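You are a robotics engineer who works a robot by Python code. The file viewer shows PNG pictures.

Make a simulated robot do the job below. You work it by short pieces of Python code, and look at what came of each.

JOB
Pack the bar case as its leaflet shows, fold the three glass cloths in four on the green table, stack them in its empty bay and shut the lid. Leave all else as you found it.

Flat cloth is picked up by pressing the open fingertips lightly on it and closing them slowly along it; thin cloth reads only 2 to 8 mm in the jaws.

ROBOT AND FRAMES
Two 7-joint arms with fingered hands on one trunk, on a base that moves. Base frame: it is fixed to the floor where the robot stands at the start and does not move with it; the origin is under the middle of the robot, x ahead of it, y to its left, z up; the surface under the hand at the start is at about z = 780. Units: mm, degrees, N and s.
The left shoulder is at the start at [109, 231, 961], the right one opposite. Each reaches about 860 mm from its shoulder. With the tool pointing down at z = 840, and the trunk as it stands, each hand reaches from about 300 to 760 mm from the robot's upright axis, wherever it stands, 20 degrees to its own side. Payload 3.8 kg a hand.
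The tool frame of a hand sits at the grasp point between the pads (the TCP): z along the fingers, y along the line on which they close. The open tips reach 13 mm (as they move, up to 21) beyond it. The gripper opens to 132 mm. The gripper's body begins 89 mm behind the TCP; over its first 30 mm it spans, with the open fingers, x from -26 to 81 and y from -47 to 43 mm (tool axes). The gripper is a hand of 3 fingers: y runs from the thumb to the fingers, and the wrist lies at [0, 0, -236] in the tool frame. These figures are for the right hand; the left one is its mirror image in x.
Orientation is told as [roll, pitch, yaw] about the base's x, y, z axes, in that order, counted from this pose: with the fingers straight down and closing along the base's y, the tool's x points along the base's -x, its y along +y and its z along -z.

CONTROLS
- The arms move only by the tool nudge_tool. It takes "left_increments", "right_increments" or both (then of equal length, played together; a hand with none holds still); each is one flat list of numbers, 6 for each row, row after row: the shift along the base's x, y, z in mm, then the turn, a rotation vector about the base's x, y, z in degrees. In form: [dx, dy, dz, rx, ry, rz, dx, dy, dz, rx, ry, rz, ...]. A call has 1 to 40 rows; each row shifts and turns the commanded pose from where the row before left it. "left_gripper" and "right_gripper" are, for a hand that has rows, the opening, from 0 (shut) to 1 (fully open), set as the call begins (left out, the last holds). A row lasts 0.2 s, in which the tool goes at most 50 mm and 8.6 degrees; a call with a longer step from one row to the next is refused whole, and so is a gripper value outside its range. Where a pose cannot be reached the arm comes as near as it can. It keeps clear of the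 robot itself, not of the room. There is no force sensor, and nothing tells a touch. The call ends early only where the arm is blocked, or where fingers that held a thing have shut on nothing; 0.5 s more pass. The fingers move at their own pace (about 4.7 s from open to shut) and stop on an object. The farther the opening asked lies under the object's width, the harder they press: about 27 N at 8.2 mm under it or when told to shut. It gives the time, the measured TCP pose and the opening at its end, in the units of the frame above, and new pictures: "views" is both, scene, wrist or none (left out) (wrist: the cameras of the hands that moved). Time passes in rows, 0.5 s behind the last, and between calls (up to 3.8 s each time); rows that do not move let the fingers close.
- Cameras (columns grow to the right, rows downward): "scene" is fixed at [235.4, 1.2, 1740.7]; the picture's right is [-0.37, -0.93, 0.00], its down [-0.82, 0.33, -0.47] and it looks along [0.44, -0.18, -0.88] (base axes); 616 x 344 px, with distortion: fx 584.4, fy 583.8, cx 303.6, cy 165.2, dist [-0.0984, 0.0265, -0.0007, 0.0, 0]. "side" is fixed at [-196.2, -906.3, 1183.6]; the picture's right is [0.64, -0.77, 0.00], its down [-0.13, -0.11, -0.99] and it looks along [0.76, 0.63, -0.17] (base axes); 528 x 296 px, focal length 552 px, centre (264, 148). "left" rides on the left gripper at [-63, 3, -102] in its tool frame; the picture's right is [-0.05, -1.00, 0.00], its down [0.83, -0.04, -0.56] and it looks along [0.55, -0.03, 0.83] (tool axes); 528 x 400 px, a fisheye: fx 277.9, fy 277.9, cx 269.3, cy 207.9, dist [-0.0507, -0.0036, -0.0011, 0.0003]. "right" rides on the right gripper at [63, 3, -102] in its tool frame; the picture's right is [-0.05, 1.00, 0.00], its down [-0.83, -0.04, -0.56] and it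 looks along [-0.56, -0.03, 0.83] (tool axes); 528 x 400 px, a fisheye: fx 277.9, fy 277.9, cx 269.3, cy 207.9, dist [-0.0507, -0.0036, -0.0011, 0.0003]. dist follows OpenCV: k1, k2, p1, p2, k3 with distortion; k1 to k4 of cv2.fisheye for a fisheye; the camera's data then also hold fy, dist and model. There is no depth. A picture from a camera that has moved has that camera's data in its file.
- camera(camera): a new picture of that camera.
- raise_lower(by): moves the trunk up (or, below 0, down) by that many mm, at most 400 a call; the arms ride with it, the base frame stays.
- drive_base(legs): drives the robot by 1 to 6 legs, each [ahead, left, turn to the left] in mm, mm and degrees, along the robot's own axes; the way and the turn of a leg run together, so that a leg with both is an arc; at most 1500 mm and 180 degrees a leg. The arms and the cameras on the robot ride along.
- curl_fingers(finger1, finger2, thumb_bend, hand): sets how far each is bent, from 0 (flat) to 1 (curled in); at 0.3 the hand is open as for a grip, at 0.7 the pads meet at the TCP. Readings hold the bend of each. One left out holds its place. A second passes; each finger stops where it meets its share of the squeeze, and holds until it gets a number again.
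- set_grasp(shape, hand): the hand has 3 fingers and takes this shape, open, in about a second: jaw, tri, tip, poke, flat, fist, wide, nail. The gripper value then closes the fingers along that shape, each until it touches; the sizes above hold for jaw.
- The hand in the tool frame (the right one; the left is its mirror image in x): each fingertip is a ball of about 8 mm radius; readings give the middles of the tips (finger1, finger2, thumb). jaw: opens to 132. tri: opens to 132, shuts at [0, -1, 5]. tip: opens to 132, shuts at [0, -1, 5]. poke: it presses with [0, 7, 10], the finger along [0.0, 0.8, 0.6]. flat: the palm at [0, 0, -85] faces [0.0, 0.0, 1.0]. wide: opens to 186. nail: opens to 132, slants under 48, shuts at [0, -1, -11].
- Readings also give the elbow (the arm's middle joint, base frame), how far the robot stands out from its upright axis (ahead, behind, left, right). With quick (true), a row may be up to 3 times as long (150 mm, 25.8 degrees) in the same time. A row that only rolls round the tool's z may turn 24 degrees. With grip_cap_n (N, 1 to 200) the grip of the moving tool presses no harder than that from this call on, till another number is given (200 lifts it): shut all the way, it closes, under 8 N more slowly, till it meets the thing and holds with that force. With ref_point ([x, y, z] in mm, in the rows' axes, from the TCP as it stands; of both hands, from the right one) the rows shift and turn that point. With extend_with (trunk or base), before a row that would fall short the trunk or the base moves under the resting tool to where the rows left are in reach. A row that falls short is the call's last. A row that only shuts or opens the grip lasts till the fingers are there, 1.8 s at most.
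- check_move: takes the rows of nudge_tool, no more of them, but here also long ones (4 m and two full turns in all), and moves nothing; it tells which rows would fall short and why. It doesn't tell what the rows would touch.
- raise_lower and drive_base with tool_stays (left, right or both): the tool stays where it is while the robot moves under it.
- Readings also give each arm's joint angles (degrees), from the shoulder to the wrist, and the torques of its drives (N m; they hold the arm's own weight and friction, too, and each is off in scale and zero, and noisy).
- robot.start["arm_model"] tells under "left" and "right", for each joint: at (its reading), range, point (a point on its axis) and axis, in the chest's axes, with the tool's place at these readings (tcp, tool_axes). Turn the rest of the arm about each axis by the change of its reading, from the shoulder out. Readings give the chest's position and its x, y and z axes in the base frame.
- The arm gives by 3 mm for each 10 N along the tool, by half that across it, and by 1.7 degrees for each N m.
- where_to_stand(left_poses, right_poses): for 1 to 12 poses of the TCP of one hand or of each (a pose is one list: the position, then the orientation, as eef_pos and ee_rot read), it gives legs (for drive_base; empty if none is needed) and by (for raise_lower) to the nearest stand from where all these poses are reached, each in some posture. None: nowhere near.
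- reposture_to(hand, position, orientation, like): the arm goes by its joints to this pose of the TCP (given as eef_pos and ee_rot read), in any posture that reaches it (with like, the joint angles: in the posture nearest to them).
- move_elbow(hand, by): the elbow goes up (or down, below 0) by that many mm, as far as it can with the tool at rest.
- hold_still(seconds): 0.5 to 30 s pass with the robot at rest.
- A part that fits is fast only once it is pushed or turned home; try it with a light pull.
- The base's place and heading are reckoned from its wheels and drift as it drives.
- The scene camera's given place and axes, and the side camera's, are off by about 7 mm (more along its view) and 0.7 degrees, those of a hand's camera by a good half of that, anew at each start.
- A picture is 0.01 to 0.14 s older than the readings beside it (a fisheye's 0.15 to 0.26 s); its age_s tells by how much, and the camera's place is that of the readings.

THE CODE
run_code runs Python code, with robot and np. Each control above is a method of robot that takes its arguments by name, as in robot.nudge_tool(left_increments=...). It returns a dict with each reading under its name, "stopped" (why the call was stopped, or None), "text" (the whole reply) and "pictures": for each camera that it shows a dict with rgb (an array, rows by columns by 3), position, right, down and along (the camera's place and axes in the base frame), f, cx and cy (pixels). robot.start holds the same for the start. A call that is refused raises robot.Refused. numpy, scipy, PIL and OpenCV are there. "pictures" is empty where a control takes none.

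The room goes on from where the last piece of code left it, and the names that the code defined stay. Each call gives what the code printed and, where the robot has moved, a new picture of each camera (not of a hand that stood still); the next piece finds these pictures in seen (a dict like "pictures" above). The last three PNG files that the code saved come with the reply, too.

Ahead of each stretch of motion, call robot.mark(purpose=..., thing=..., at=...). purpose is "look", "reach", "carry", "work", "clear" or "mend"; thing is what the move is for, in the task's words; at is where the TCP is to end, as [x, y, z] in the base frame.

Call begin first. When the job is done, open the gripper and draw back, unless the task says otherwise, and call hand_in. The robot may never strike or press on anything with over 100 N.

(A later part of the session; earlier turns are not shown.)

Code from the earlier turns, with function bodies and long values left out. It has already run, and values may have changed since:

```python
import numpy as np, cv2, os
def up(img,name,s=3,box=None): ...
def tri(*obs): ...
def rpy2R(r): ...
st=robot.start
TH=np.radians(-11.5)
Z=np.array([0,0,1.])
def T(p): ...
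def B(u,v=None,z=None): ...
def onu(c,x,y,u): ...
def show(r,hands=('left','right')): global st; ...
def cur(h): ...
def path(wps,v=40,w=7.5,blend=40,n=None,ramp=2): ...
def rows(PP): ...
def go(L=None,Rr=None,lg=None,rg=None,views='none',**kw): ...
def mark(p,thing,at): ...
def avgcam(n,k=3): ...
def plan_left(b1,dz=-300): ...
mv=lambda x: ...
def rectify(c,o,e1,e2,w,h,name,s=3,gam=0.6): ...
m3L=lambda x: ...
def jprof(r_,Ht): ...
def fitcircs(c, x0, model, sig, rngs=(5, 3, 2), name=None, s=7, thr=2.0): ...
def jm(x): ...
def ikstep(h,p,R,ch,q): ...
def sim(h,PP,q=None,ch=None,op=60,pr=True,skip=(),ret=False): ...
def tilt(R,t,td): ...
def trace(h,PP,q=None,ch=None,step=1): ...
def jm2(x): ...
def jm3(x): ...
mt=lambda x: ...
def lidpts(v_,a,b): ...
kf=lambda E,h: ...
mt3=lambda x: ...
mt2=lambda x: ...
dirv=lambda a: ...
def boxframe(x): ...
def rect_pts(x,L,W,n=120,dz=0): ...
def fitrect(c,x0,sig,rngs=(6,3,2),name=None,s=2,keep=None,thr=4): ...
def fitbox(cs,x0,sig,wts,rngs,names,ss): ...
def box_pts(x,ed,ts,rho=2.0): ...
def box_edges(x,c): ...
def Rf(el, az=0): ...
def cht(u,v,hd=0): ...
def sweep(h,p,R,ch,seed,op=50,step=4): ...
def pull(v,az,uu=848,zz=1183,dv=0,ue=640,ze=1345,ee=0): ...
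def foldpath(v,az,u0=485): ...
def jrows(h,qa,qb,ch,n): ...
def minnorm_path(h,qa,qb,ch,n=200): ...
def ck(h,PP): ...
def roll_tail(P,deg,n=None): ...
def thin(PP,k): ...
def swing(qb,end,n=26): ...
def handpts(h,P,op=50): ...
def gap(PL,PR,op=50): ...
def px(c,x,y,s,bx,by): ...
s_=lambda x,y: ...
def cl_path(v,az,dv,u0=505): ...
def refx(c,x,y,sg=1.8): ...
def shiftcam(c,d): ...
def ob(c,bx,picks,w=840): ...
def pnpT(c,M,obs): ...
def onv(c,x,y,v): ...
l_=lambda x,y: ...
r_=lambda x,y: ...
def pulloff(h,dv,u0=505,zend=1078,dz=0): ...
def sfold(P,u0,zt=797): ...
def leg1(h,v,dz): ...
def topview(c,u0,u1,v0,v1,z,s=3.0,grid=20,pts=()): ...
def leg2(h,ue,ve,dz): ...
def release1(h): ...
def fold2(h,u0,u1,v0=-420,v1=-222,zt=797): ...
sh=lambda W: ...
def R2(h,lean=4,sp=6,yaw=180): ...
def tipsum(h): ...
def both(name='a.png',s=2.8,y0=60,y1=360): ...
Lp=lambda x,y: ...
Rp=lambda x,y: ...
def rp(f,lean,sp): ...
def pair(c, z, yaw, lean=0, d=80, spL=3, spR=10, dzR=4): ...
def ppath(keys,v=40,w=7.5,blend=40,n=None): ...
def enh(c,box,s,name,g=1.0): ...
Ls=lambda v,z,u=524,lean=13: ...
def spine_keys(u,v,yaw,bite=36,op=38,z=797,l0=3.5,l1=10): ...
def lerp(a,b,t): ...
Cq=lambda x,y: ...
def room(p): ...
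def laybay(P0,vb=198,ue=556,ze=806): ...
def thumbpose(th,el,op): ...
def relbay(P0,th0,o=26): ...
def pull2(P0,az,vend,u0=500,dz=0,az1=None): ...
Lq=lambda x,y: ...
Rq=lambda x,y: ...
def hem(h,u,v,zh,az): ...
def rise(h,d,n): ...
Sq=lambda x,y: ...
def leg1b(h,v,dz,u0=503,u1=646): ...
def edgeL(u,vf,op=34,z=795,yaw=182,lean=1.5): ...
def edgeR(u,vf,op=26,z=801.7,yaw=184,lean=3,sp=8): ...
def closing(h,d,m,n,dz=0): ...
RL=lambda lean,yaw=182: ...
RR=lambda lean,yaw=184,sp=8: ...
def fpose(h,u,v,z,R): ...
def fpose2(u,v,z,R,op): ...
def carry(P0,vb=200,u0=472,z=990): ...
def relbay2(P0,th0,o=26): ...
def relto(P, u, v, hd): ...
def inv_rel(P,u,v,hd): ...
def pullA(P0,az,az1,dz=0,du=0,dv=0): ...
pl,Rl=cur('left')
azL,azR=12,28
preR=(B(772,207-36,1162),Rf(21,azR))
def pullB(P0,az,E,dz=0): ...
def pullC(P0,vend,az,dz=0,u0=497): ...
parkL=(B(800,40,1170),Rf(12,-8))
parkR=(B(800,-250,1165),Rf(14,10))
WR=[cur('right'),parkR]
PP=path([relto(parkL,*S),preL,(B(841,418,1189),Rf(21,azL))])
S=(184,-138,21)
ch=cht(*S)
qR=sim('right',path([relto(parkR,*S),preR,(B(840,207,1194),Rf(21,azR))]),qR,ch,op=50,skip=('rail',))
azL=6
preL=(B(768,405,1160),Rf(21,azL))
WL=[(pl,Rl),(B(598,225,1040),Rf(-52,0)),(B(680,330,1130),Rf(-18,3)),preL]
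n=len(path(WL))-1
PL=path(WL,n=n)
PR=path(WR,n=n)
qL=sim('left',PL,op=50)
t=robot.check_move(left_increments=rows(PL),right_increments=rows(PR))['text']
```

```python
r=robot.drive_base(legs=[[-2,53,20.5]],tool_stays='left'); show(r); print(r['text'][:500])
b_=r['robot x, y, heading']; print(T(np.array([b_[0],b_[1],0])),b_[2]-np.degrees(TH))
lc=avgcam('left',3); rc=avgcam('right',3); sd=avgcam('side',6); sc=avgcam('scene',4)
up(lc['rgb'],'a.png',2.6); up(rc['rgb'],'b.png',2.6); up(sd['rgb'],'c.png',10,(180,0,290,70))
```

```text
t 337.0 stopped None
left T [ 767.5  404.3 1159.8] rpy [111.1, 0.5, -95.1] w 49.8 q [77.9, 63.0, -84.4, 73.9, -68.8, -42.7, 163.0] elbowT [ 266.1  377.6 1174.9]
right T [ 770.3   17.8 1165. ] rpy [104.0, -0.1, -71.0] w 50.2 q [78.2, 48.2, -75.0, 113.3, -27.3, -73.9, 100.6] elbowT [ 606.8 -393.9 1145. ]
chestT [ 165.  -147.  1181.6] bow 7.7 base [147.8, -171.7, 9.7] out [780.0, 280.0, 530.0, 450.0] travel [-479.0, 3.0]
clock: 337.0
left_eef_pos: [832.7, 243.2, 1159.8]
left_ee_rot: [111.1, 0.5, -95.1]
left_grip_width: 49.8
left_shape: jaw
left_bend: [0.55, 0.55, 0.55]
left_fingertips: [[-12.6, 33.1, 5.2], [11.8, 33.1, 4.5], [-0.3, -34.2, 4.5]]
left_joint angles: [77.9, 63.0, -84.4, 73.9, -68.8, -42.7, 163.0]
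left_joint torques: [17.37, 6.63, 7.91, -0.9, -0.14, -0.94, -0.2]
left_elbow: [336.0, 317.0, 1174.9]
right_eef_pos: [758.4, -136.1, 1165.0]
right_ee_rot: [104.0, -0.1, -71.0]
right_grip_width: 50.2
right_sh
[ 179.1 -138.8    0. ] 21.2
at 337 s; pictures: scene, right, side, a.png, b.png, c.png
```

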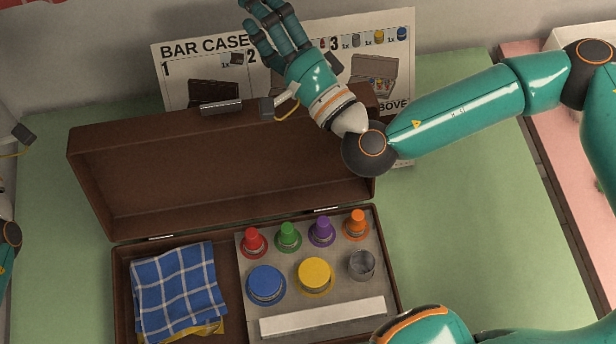

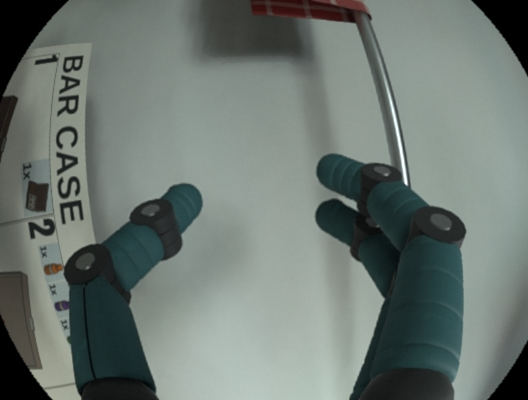

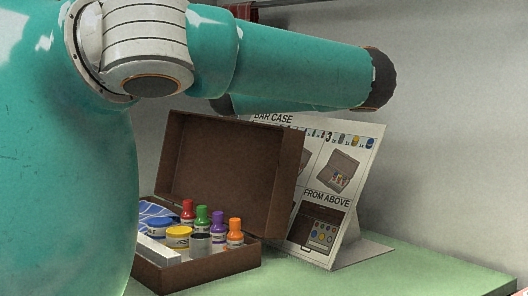

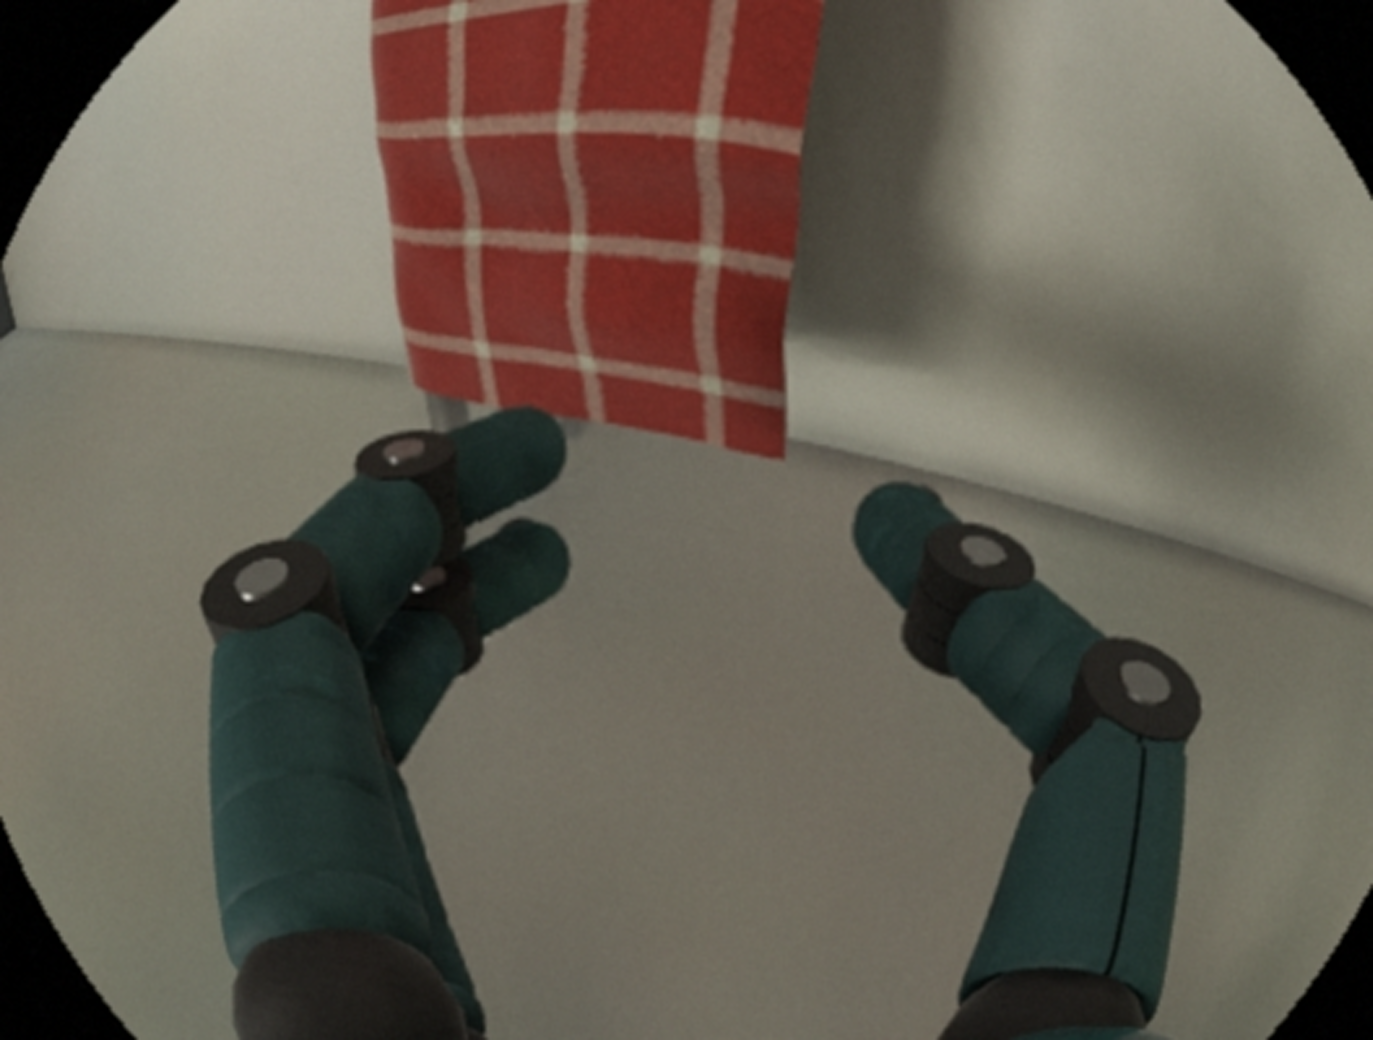

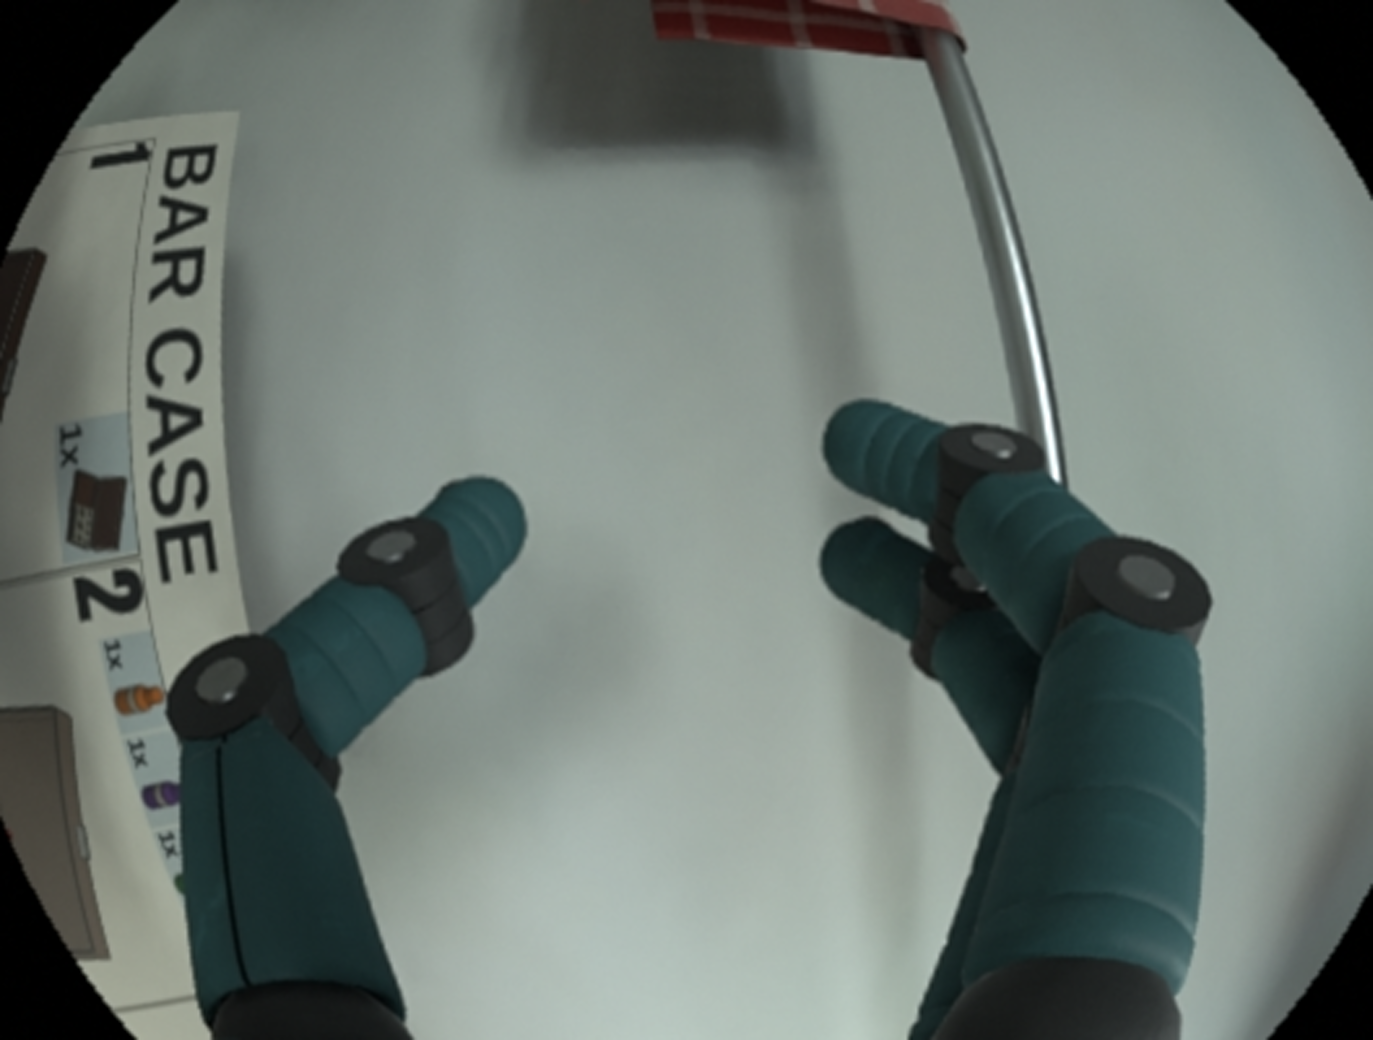

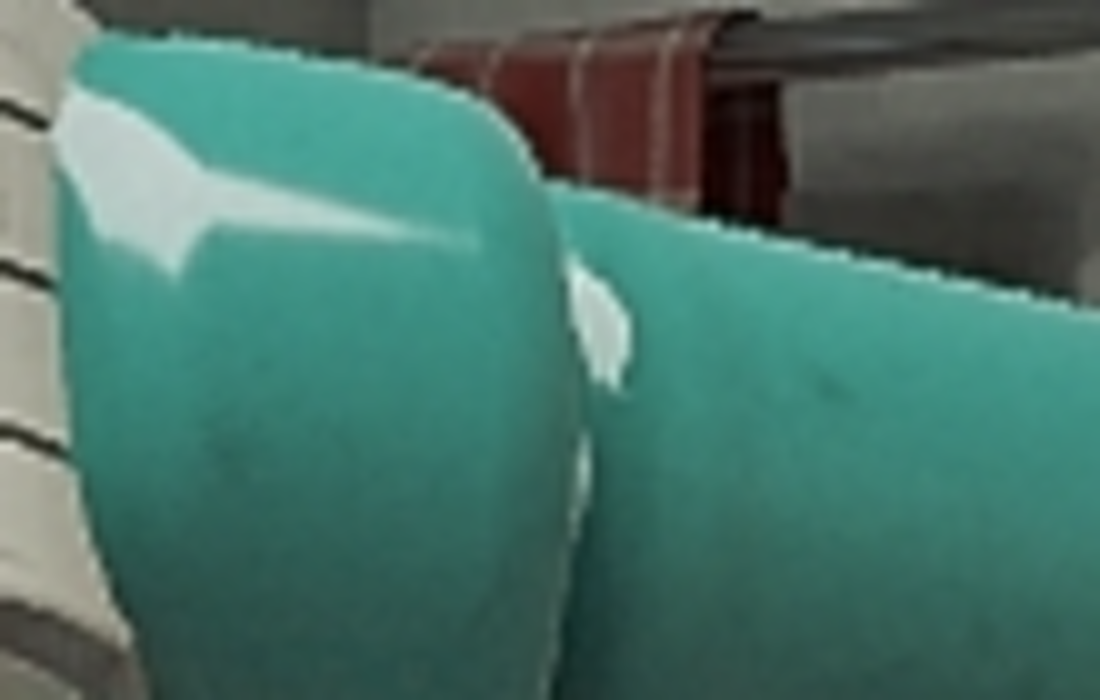

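```python
rc0=rc; azR=28; preR=(B(772,171,1168),Rf(20,azR))
PR=path([cur('right'),preR]); sim('right',PR+path([preR,(B(840,207,1194),Rf(21,azR))])[1:],op=50,skip=('rail',)); t=ck('right',PR); print(t)
if t.startswith('every'):
    r=go(None,PR)
    lc=avgcam('left',3); rc=avgcam('right',3); sd=avgcam('side',6)
    up(rc['rgb'],'b.png',2.6); up(sd['rgb'],'c.png',10,(180,0,290,70))
```

```text
right 10 rows err 0.0 q [ 91.  11. -76.  51. -36. -57. 114.] elb [ 560. -180. 1148.] margin [ 79.  34.  70.  33. 128.  40.  58.] dq 9 {'lid': (25, 'fore', 10), 'clasp': (21, 'palm', 5)}
every row is in reach
t 338.5 stopped None
right T [ 771.9  171.8 1167.5] rpy [109.9, 0.0, -73.4] w 50.2 q [85.1, 19.1, -76.3, 77.8, -34.1, -72.2, 104.0] elbowT [ 580.8 -229.8 1126.1]
chestT [ 165.  -146.6 1181.6] bow 7.7 base [147.8, -171.6, 9.7] out [780.0, 280.0, 530.0, 310.0] travel [-479.0, 3.0]
   right off [-0.1  0.8 -0.5] [-0.   0.1  0.1]
at 339 s; pictures: scene, right, side, b.png, c.png
```

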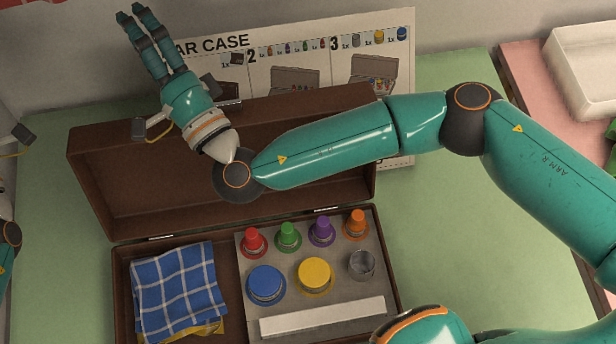

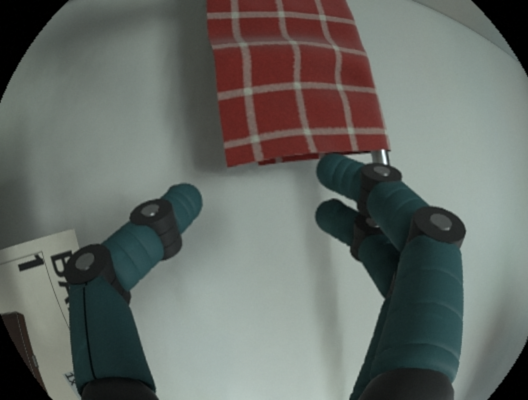

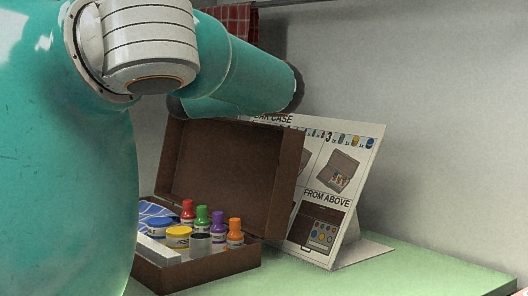

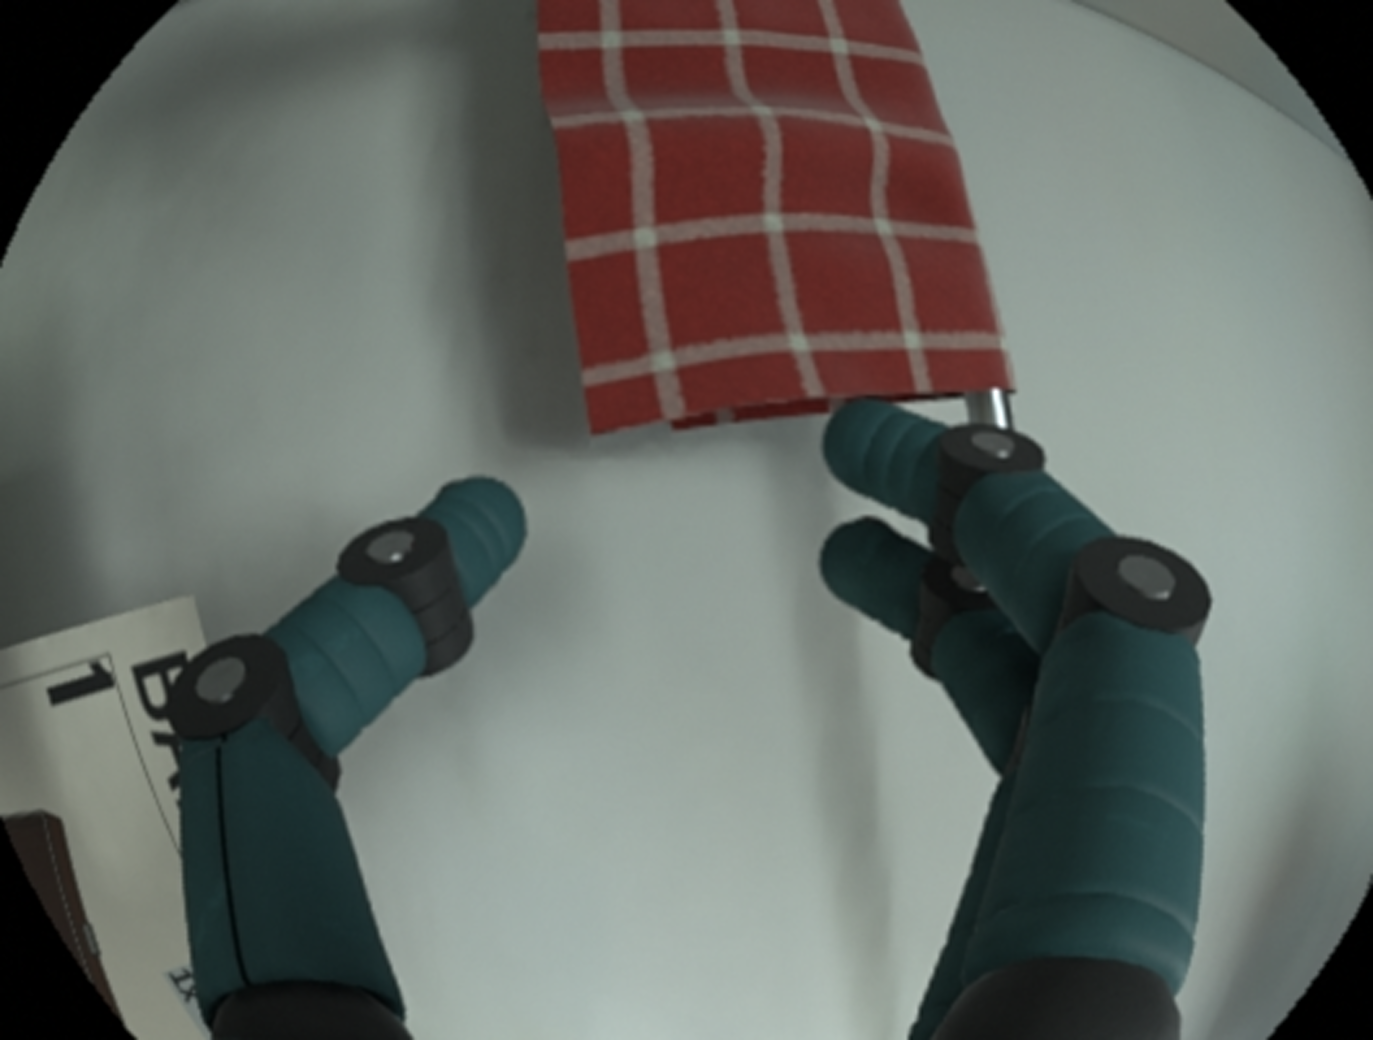

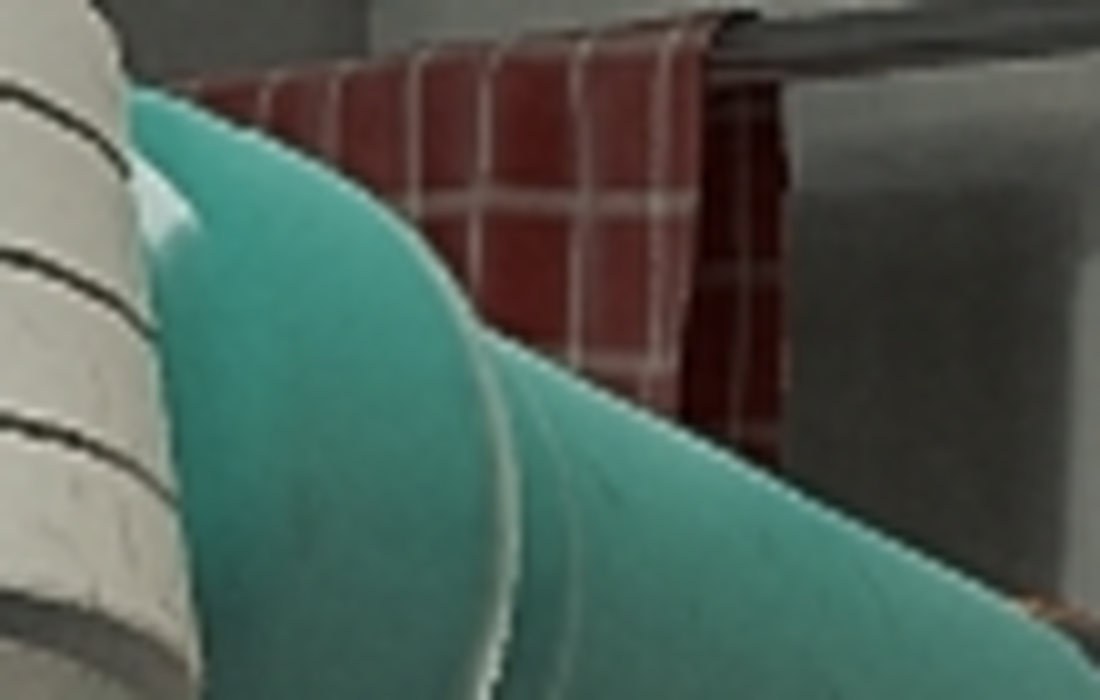

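```python
Lq=lambda x,y: px(lc,x,y,2.6,0,0); Rq=lambda x,y: px(rc,x,y,2.6,0,0); Sq=lambda x,y: px(sd,x,y,10,180,0)
# rebuild the left camera as it stood before the blue cloth (same mount, earlier tool pose)
def moved(c,h,Pnew):
    p,R=cur(h); Rr=Pnew[1]@R.T; d=dict(c); d['position']=Pnew[0]+Rr@(np.array(c['position'])-p)
    for k in('right','down','along'): d[k]=Rr@np.array(c[k])
    return d
l0=moved(lc,'left',(B(764.5,126.1,1159.7),rpy2R([111.1,0.1,-101.4]))); l1=moved(lc,'left',(B(842.1,123.5,1188.9),rpy2R([111.0,0.3,-101.4])))
L0=lambda x,y: px(l0,x,y,2.6,0,0); L1=lambda x,y: px(l1,x,y,2.8,110,60)
print('left frame')
for nm,obs in [('L corner',(Lq(785,459),L0(708,921))),('R corner',(L0(776,562),L1(561,680))),('R x1',(L0(705,583),L1(453,688))),('R x2',(L0(694,661),L1(440,762))),('R back',(L0(716,498),L1(473,560)))]:
    o=tri(*obs); print(nm,T(o[0]),o[1])
print('right frame')
off=B(2,4.5,5)
l0r=dict(l0); l0r['position']=np.array(l0['position'])+off; l1r=dict(l1); l1r['position']=np.array(l1['position'])+off
for nm,obs in [('R corner',(Rq(590,435),px(l0r,776,562,2.6,0,0),px(l1r,561,680,2.8,110,60))),('R x1',(Rq(665,360),px(l0r,705,583,2.6,0,0),px(l1r,453,688,2.8,110,60))),('R x2',(Rq(645,238),px(l0r,694,661,2.6,0,0),px(l1r,440,762,2.8,110,60))),('R back',(Rq(672,429),px(l0r,716,498,2.6,0,0),px(l1r,473,560,2.8,110,60))),('R back b',(Rq(672,429),px(rc0,657,40,2.6,0,0))),('x1 up side',(Rq(798,343),Sq(657,372))),('x1 up2 side',(Rq(912,341),Sq(660,205)))]:
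    o=tri(*obs); print(nm,T(o[0]),o[1])
for nm,q_ in [('L corner',Lq(785,459)),('L x1',Lq(711,385)),('L x2',Lq(709,255)),('L x1 up',Lq(586,364)),('L x1 up2',Lq(482,349)),('L top',Lq(416,385))]: print(nm,[T(onu(*q_,u)).round(0) for u in (836,842,848)])
```

```text
left frame
L corner [ 846.6  440.3 1167.9] [1.8, 1.8]
R corner [ 844.2  185.9 1163.6] [0.4, 0.4]
R x1 [ 846.   202.6 1186.7] [0.1, 0.1]
R x2 [ 846.2  238.5 1188.4] [0.4, 0.4]
R back [ 869.4  184.1 1192.1] [0.6, 0.6]
right frame
R corner [ 850.8  195.1 1169.4] [0.6, 1.2, 1.1]
R x1 [ 852.2  212.  1193.6] [1.4, 1.2, 1.2]
R x2 [ 852.6  249.4 1195.4] [1.4, 1.3, 1.4]
R back [ 877.6  193.9 1199.1] [0.6, 1.2, 1.2]
R back b [ 869.2  193.9 1199.9] [2.5, 2.5]
x1 up side [ 842.7  209.1 1229. ] [2.7, 2.7]
x1 up2 side [ 842.   205.9 1268.9] [1.4, 1.4]
L corner [array([ 836.,  433., 1164.]), array([ 842.,  437., 1165.]), array([ 848.,  441., 1166.])]
L x1 [array([ 836.,  415., 1185.]), array([ 842.,  418., 1187.]), array([ 848.,  422., 1189.])]
L x2 [array([ 836.,  379., 1186.]), array([ 842.,  381., 1189.]), array([ 848.,  383., 1191.])]
L x1 up [array([ 836.,  415., 1222.]), array([ 842.,  419., 1226.]), array([ 848.,  422., 1229.])]
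L x1 up2 [array([ 836.,  415., 1259.]), array([ 842.,  419., 1264.]), array([ 848.,  422., 1269.])]
L top [array([ 836.,  432., 1291.]), array([ 842.,  436., 1297.]), array([ 848.,  440., 1303.])]
at 339 s; pictures: none, as the robot has not moved
```

```python
for nm,q_ in [('R corner',Rq(590,435)),('R hem x1',Rq(583,379)),('R x1',Rq(665,360)),('R x2',Rq(645,238)),('R x1 up',Rq(798,343)),('R x1 up2',Rq(912,341)),('R top',Rq(1014,390)),('x2 up',Rq(773,222)),('x2 up2',Rq(882,227))]: print(nm,[T(onu(*q_,u)).round(1) for u in (840,846,852)])
```

```text
R corner [array([ 840. ,  194.8, 1168.2]), array([ 846. ,  195.2, 1169.1]), array([ 852. ,  195.7, 1170. ])]
R hem x1 [array([ 840. ,  209.4, 1169.3]), array([ 846. ,  210.3, 1170.2]), array([ 852. ,  211.3, 1171.1])]
R x1 [array([ 840. ,  210.5, 1191.6]), array([ 846. ,  211.5, 1193.3]), array([ 852. ,  212.4, 1194.9])]
R x2 [array([ 840. ,  245.7, 1193.2]), array([ 846. ,  247.8, 1194.9]), array([ 852. ,  249.9, 1196.6])]
R x1 up [array([ 840. ,  209.7, 1230.5]), array([ 846. ,  210.7, 1233.4]), array([ 852. ,  211.6, 1236.3])]
R x1 up2 [array([ 840. ,  206.2, 1269.1]), array([ 846. ,  207. , 1273.3]), array([ 852. ,  207.9, 1277.5])]
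R top [array([ 840. ,  186.4, 1307. ]), array([ 846. ,  186.6, 1312.4]), array([ 852. ,  186.8, 1317.9])]
x2 up [array([ 840. ,  247. , 1231.8]), array([ 846. ,  249.2, 1234.8]), array([ 852. ,  251.3, 1237.7])]
x2 up2 [array([ 840. ,  243.9, 1268.8]), array([ 846. ,  245.9, 1273. ]), array([ 852. ,  248. , 1277.2])]
at 339 s; pictures: none, as the robot has not moved
```

```python
PL,PR=ppath(list(zip(hem('left',844,417,1166,12),hem('right',843,216,1170,26))),v=16,blend=4)
sim('left',PL,op=50); sim('right',PR,op=50); t=robot.check_move(left_increments=rows(PL),right_increments=rows(PR))['text']; print(len(PL),t[:300])
```

```text
left 8 rows err 0.0 q [ 81.  47. -75.  49. -73. -32. 163.] elb [ 337.  327. 1156.] margin [89. 70. 64. 47. 91. 73.  8.] dq 7 {'rail': (-9, 'fing', 8)}
right 8 rows err 0.0 q [ 92.   7. -76.  44. -36. -57. 114.] elb [ 546. -160. 1148.] margin [ 78.  30.  71.  42. 128.  43.  57.] dq 7 {'lid': (19, 'fore', 6), 'clasp': (23, 'fore', 7), 'rail': (-12, 'fing', 7)}
9 every row is in reach
left fingertips at the last pose, as now bent (base frame): [[904.0, 228.0, 1222.0], [903.0, 252.0, 1222.0], [927.0, 240.0, 1159.0]]
right fingertips at the last pose, as now bent (base frame): [[859.0, 53.0, 1226.0], [865.0, 29.0, 1226.0], [885.0, 47.0, 1163.0]]
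at 339 s; pictures: scene, side
```

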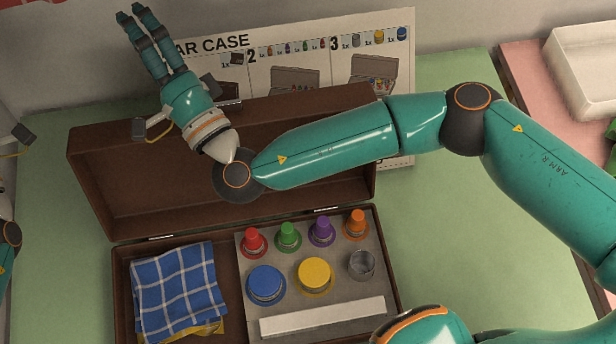

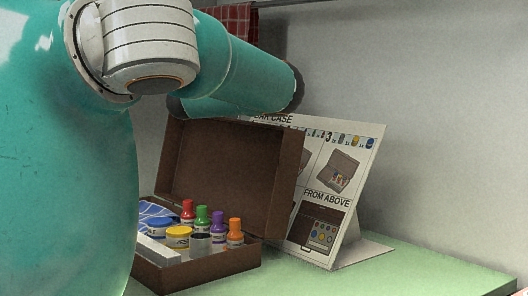

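```python
lcA,rcA=lc,rc
r=go(PL,PR)
lc=avgcam('left',3); rc=avgcam('right',3); both('a.png',2.8,60,360)
```

```text
t 340.6 stopped None
left T [ 844.4  417.3 1188.9] rpy [111.0, 0.2, -89.5] w 49.8 q [83.6, 47.8, -82.6, 49.1, -68.8, -35.1, 165.1] elbowT [ 339.9  326.5 1168.1]
right T [ 843.2  215.2 1193.1] rpy [110.9, -0.2, -75.4] w 50.2 q [92.2, 7.2, -75.7, 44.7, -35.7, -56.7, 114.0] elbowT [ 546.5 -162.4 1148.1]
chestT [ 165.  -146.7 1181.7] bow 7.7 base [147.8, -171.6, 9.7] out [850.0, 280.0, 450.0, 310.0] travel [-479.0, 3.0]
   left off [ 0.4  0.3 -0.1] [0.2 0.  0. ]
   right off [ 0.2 -0.8  0.1] [-0.2  0.   0.1]
at 341 s; pictures: scene, right, left, side, a.png
```

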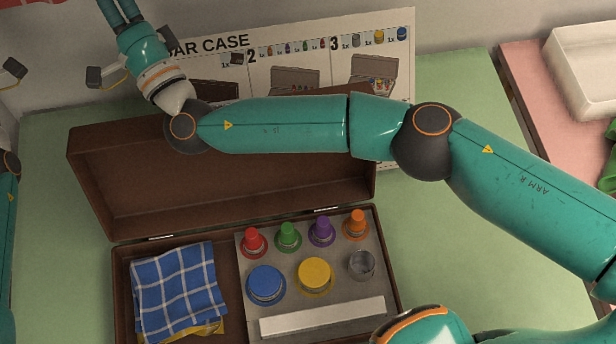

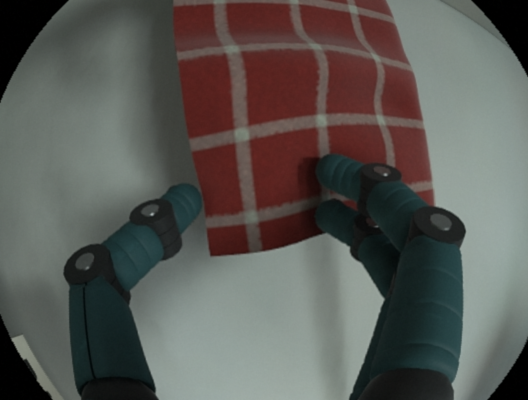

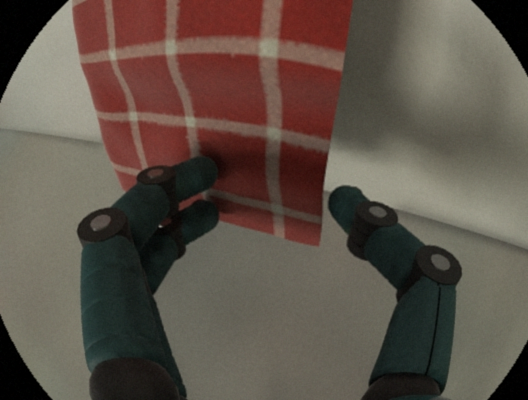

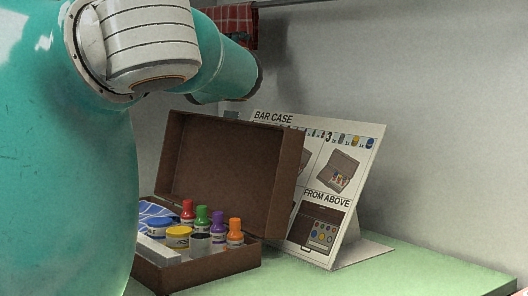

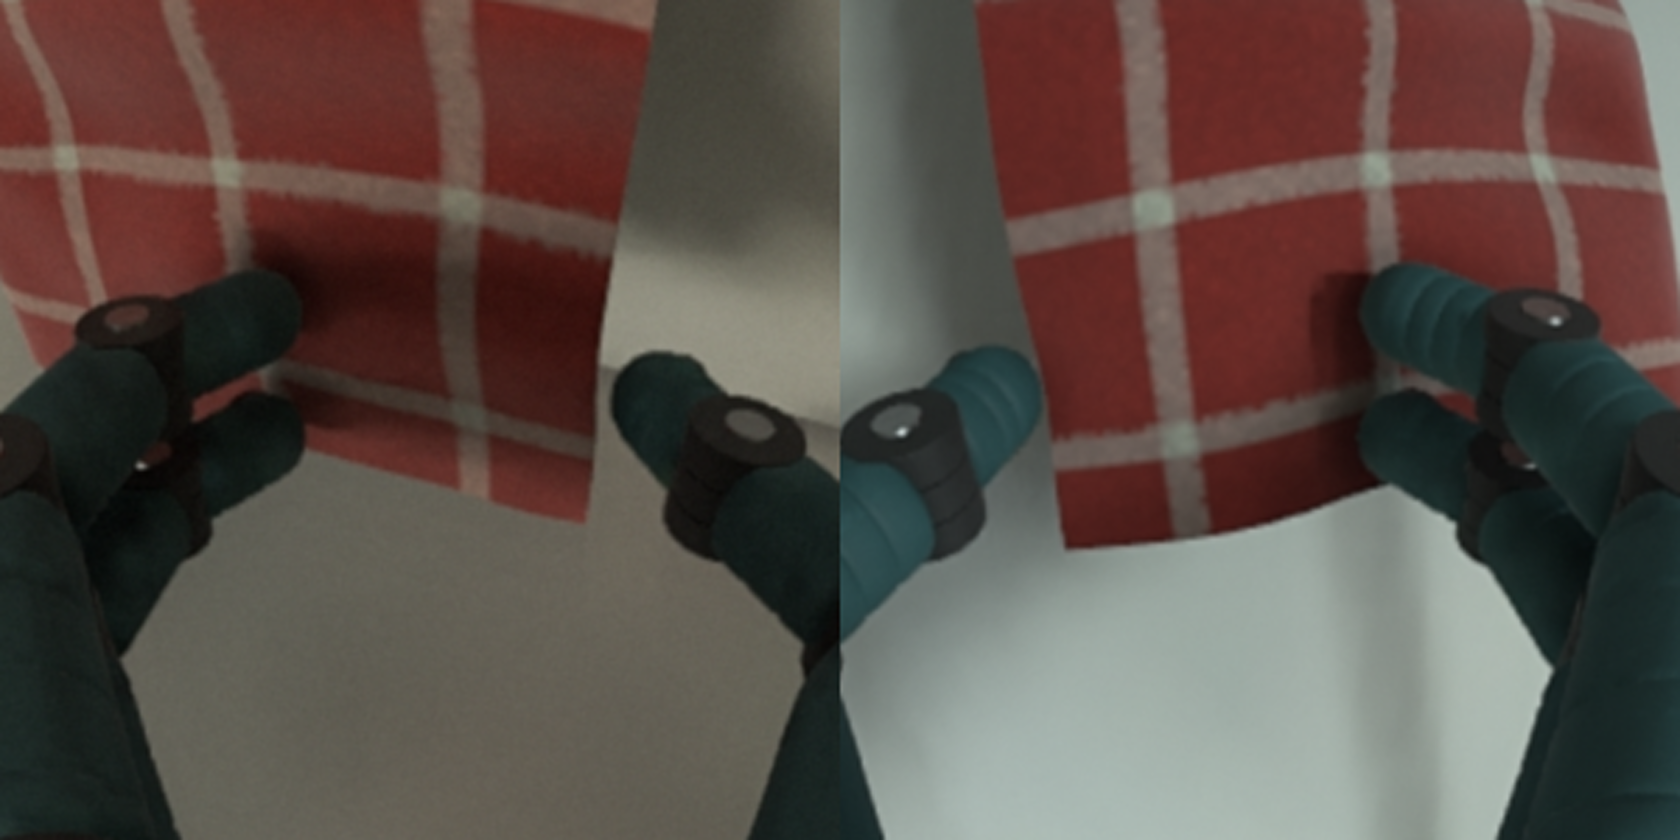

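```python
r=go(rise('left',Z*3,10),rise('right',Z*3,10),lg=0,rg=0,grip_cap_n=15); print(tipsum('left')[0],tipsum('right')[0])
lc=avgcam('left',2); rc=avgcam('right',2); both('a.png',2.8,60,360)
```

```text
t 345.9 stopped None
left T [ 844.2  417.2 1192.3] rpy [111.0, 0.2, -89.5] w 0.0 q [83.8, 48.1, -82.4, 49.6, -68.4, -34.9, 164.6] elbowT [ 338.7  327.2 1170. ]
right T [ 842.9  215.1 1196.4] rpy [110.9, -0.2, -75.4] w 0.0 q [92.4, 7.4, -75.4, 45.0, -35.4, -56.6, 113.6] elbowT [ 547.4 -162.  1150. ]
chestT [ 165.  -146.8 1181.7] bow 7.7 base [147.9, -171.6, 9.7] out [840.0, 280.0, 450.0, 310.0] travel [-479.0, 3.0]
   left off [-0.3 -0.2  0.4] [0. 0. 0.]
   right off [-0.3 -0.2  0.3] [0. 0. 0.]
[[-12.1, 3.7, 6.3], [11.4, 3.5, 6.5], [0.5, -5.9, 4.8]] [[12.4, 4.4, 5.7], [-12.0, 4.3, 6.9], [-0.1, -6.6, 4.9]]
at 346 s; pictures: scene, right, left, side, a.png
```

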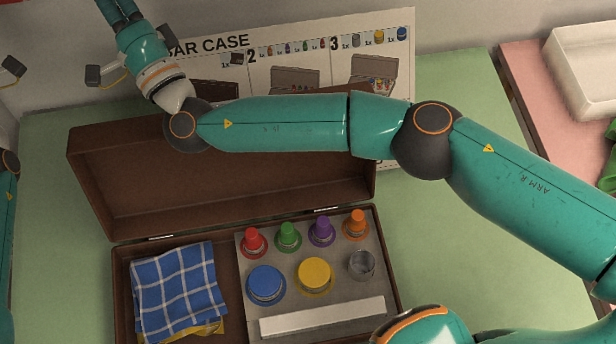

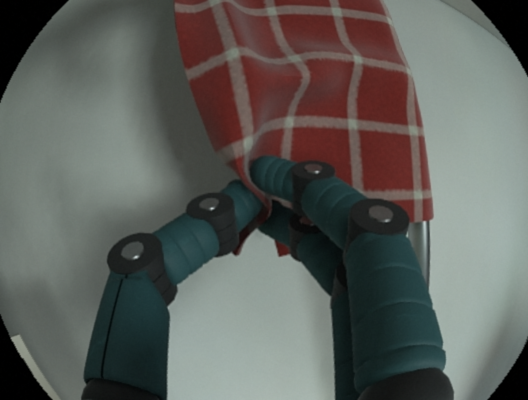

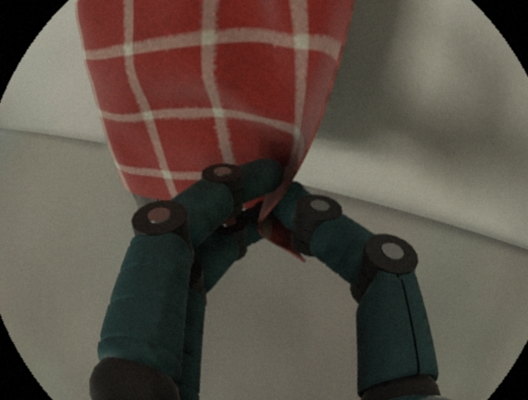

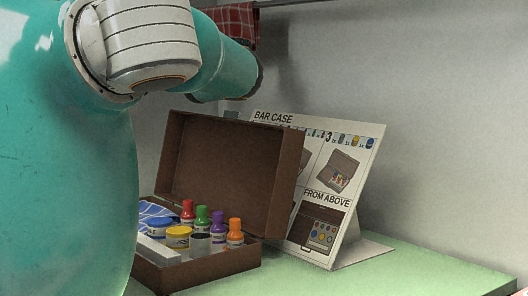

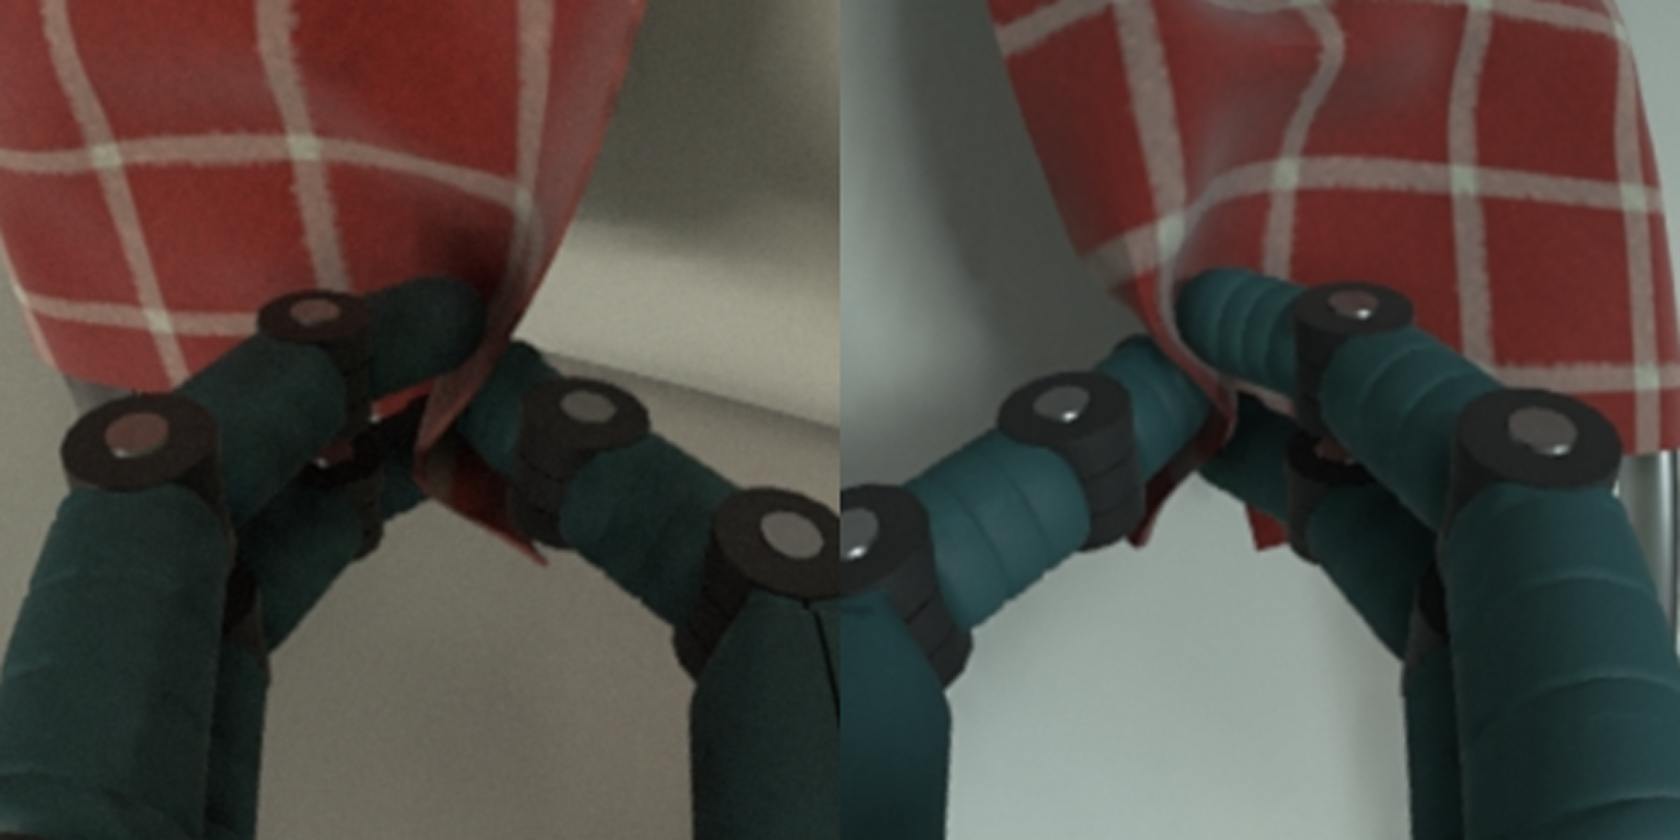

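```python
S=(179,-139,20.6)
endL=(B(650,50,1345),Rf(-22,0)); endR=(B(650,-158,1349),Rf(-22,8))
def pullB(P0,az,E,dz=0,du=0):
    u_,v_,z_=T(P0[0]); E=relto(E,*S)
    return [P0,(B(802,v_,z_+38),Rf(17,az)),(B(738,v_-5,1322+dz),Rf(3,az)),(B(648+du,v_-32,1347+dz),Rf(-13,az+3)),E]
PLc,PRc=ppath(list(zip(pullB(cur('left'),12,endL,0,-8),pullB(cur('right'),26,endR,4,6))),v=34)
qL=sim('left',PLc,op=5,skip=('rail',)); qR=sim('right',PRc,op=5,skip=('rail',)); print(gap(PLc,PRc,5).min(),[round(float(np.linalg.norm(a[0]-b[0]))) for a,b in zip(PLc,PRc)])
trace('left',PLc,step=2)
t=robot.check_move(left_increments=rows(PLc),right_increments=rows(PRc))['text']; print(t[:300])
```

```text
left 16 rows err 0.0 q [ 154.   93. -105.  131.   72.  -68.   74.] elb [  89.  357. 1383.] margin [14. 53. 13. 13. 92. 47. 12.] dq 18 {}
right 16 rows err 0.0 q [ 115.   35.  -48.  112.   50. -109.   78.] elb [ 575. -273. 1332.] margin [ 55.  32.  72.  32. 114.   5.  61.] dq 7 {'lid': (39, 'fore', 1)}
54 [202, 202, 202, 202, 202, 202, 201, 199, 198, 197, 194, 193, 196, 200, 204, 207, 208]
1 [ 836.  417. 1199.] [ 83.  51. -80.  54. -66. -33. 160.] [ 328.  337. 1174.]
3 [ 799.  417. 1237.] [ 86.  63. -80.  72. -47. -30. 142.] [ 280.  371. 1212.]
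5 [ 761.  414. 1289.] [100.  74. -90.  84. -19. -25. 125.] [ 235.  381. 1280.]
7 [ 713.  405. 1328.] [ 125.   81. -113.   94.   13.  -21.  105.] [ 184.  368. 1351.]
9 [ 654.  386. 1343.] [ 151.   85. -134.  102.   48.  -24.   79.] [ 131.  349. 1396.]
11 [ 606.  345. 1346.] [ 155.   91. -126.  113.   61.  -40.   67.] [ 100.  357. 1384.]
13 [ 565.  297. 1346.] [ 156.   94. -118.  123.   65.  -54.   70.] [  88.  359. 1380.]
15 [ 530.  256. 1345.] [ 155.   94. -108.  130.   71.  -66.   73.] [  87.  357. 1383.]
every row is in reach
left fingertips at the last pose, as now bent (base frame): [[571.0, 128.0, 1347.0], [567.0, 151.0, 1346.0], [565.0, 139.0, 1338.0]]
right fingertips at the last pose, as now bent (base frame): [[599.0, -53.0, 1352.0], [607.0, -76.0, 1350.0], [598.0, -66.0, 1341.0]]
at 346 s; pictures: scene, side
```

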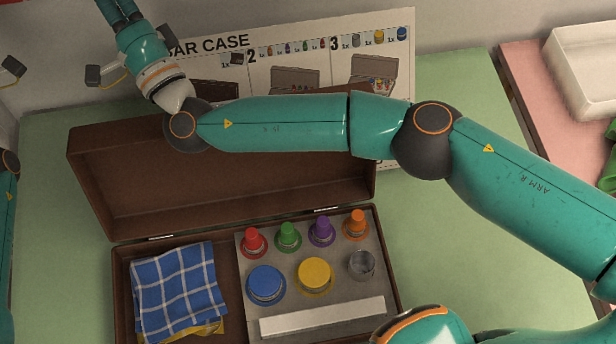

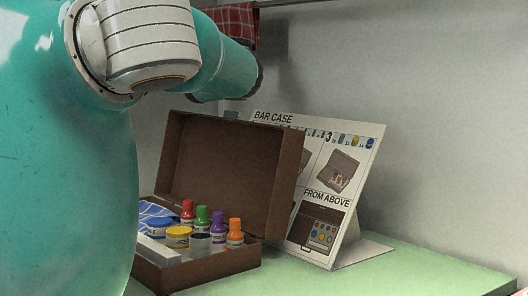

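```python
mark('carry','red glass cloth',B(497,-204,1078))
r=go(PLc,PRc); print(tipsum('left')[0],tipsum('right')[0])
lc=avgcam('left',2); rc=avgcam('right',2); both('a.png',2.4,0,400)
```

```text
t 349.5 stopped None
left T [ 523.1  247.7 1345.2] rpy [68.1, -0.1, -81.1] w 0.0 q [150.0, 93.7, -100.5, 130.9, 71.8, -68.9, 73.6] elbowT [  91.3  359.5 1378.9]
right T [ 596.3   52.9 1348.8] rpy [68.0, -0.1, -73.1] w 0.0 q [113.4, 33.8, -46.2, 111.8, 47.9, -110.9, 76.7] elbowT [ 576.  -267.5 1324. ]
chestT [ 164.2 -146.8 1182. ] bow 7.5 base [147.8, -171.6, 9.7] out [480.0, 280.0, 570.0, 330.0] travel [-479.0, 3.0]
   left off [-0.3 -0.2  0.2] [-0.1 -0.1 -0.2]
   right off [-0.3 -0.3 -0.2] [-0.1 -0.  -0.2]
[[-12.1, 3.7, 6.3], [12.8, 3.9, 7.4], [-0.2, -5.3, 5.6]] [[12.4, 4.4, 5.7], [-12.0, 4.3, 6.9], [-0.3, -5.7, 4.6]]
at 349 s; pictures: scene, right, left, side, a.png
```

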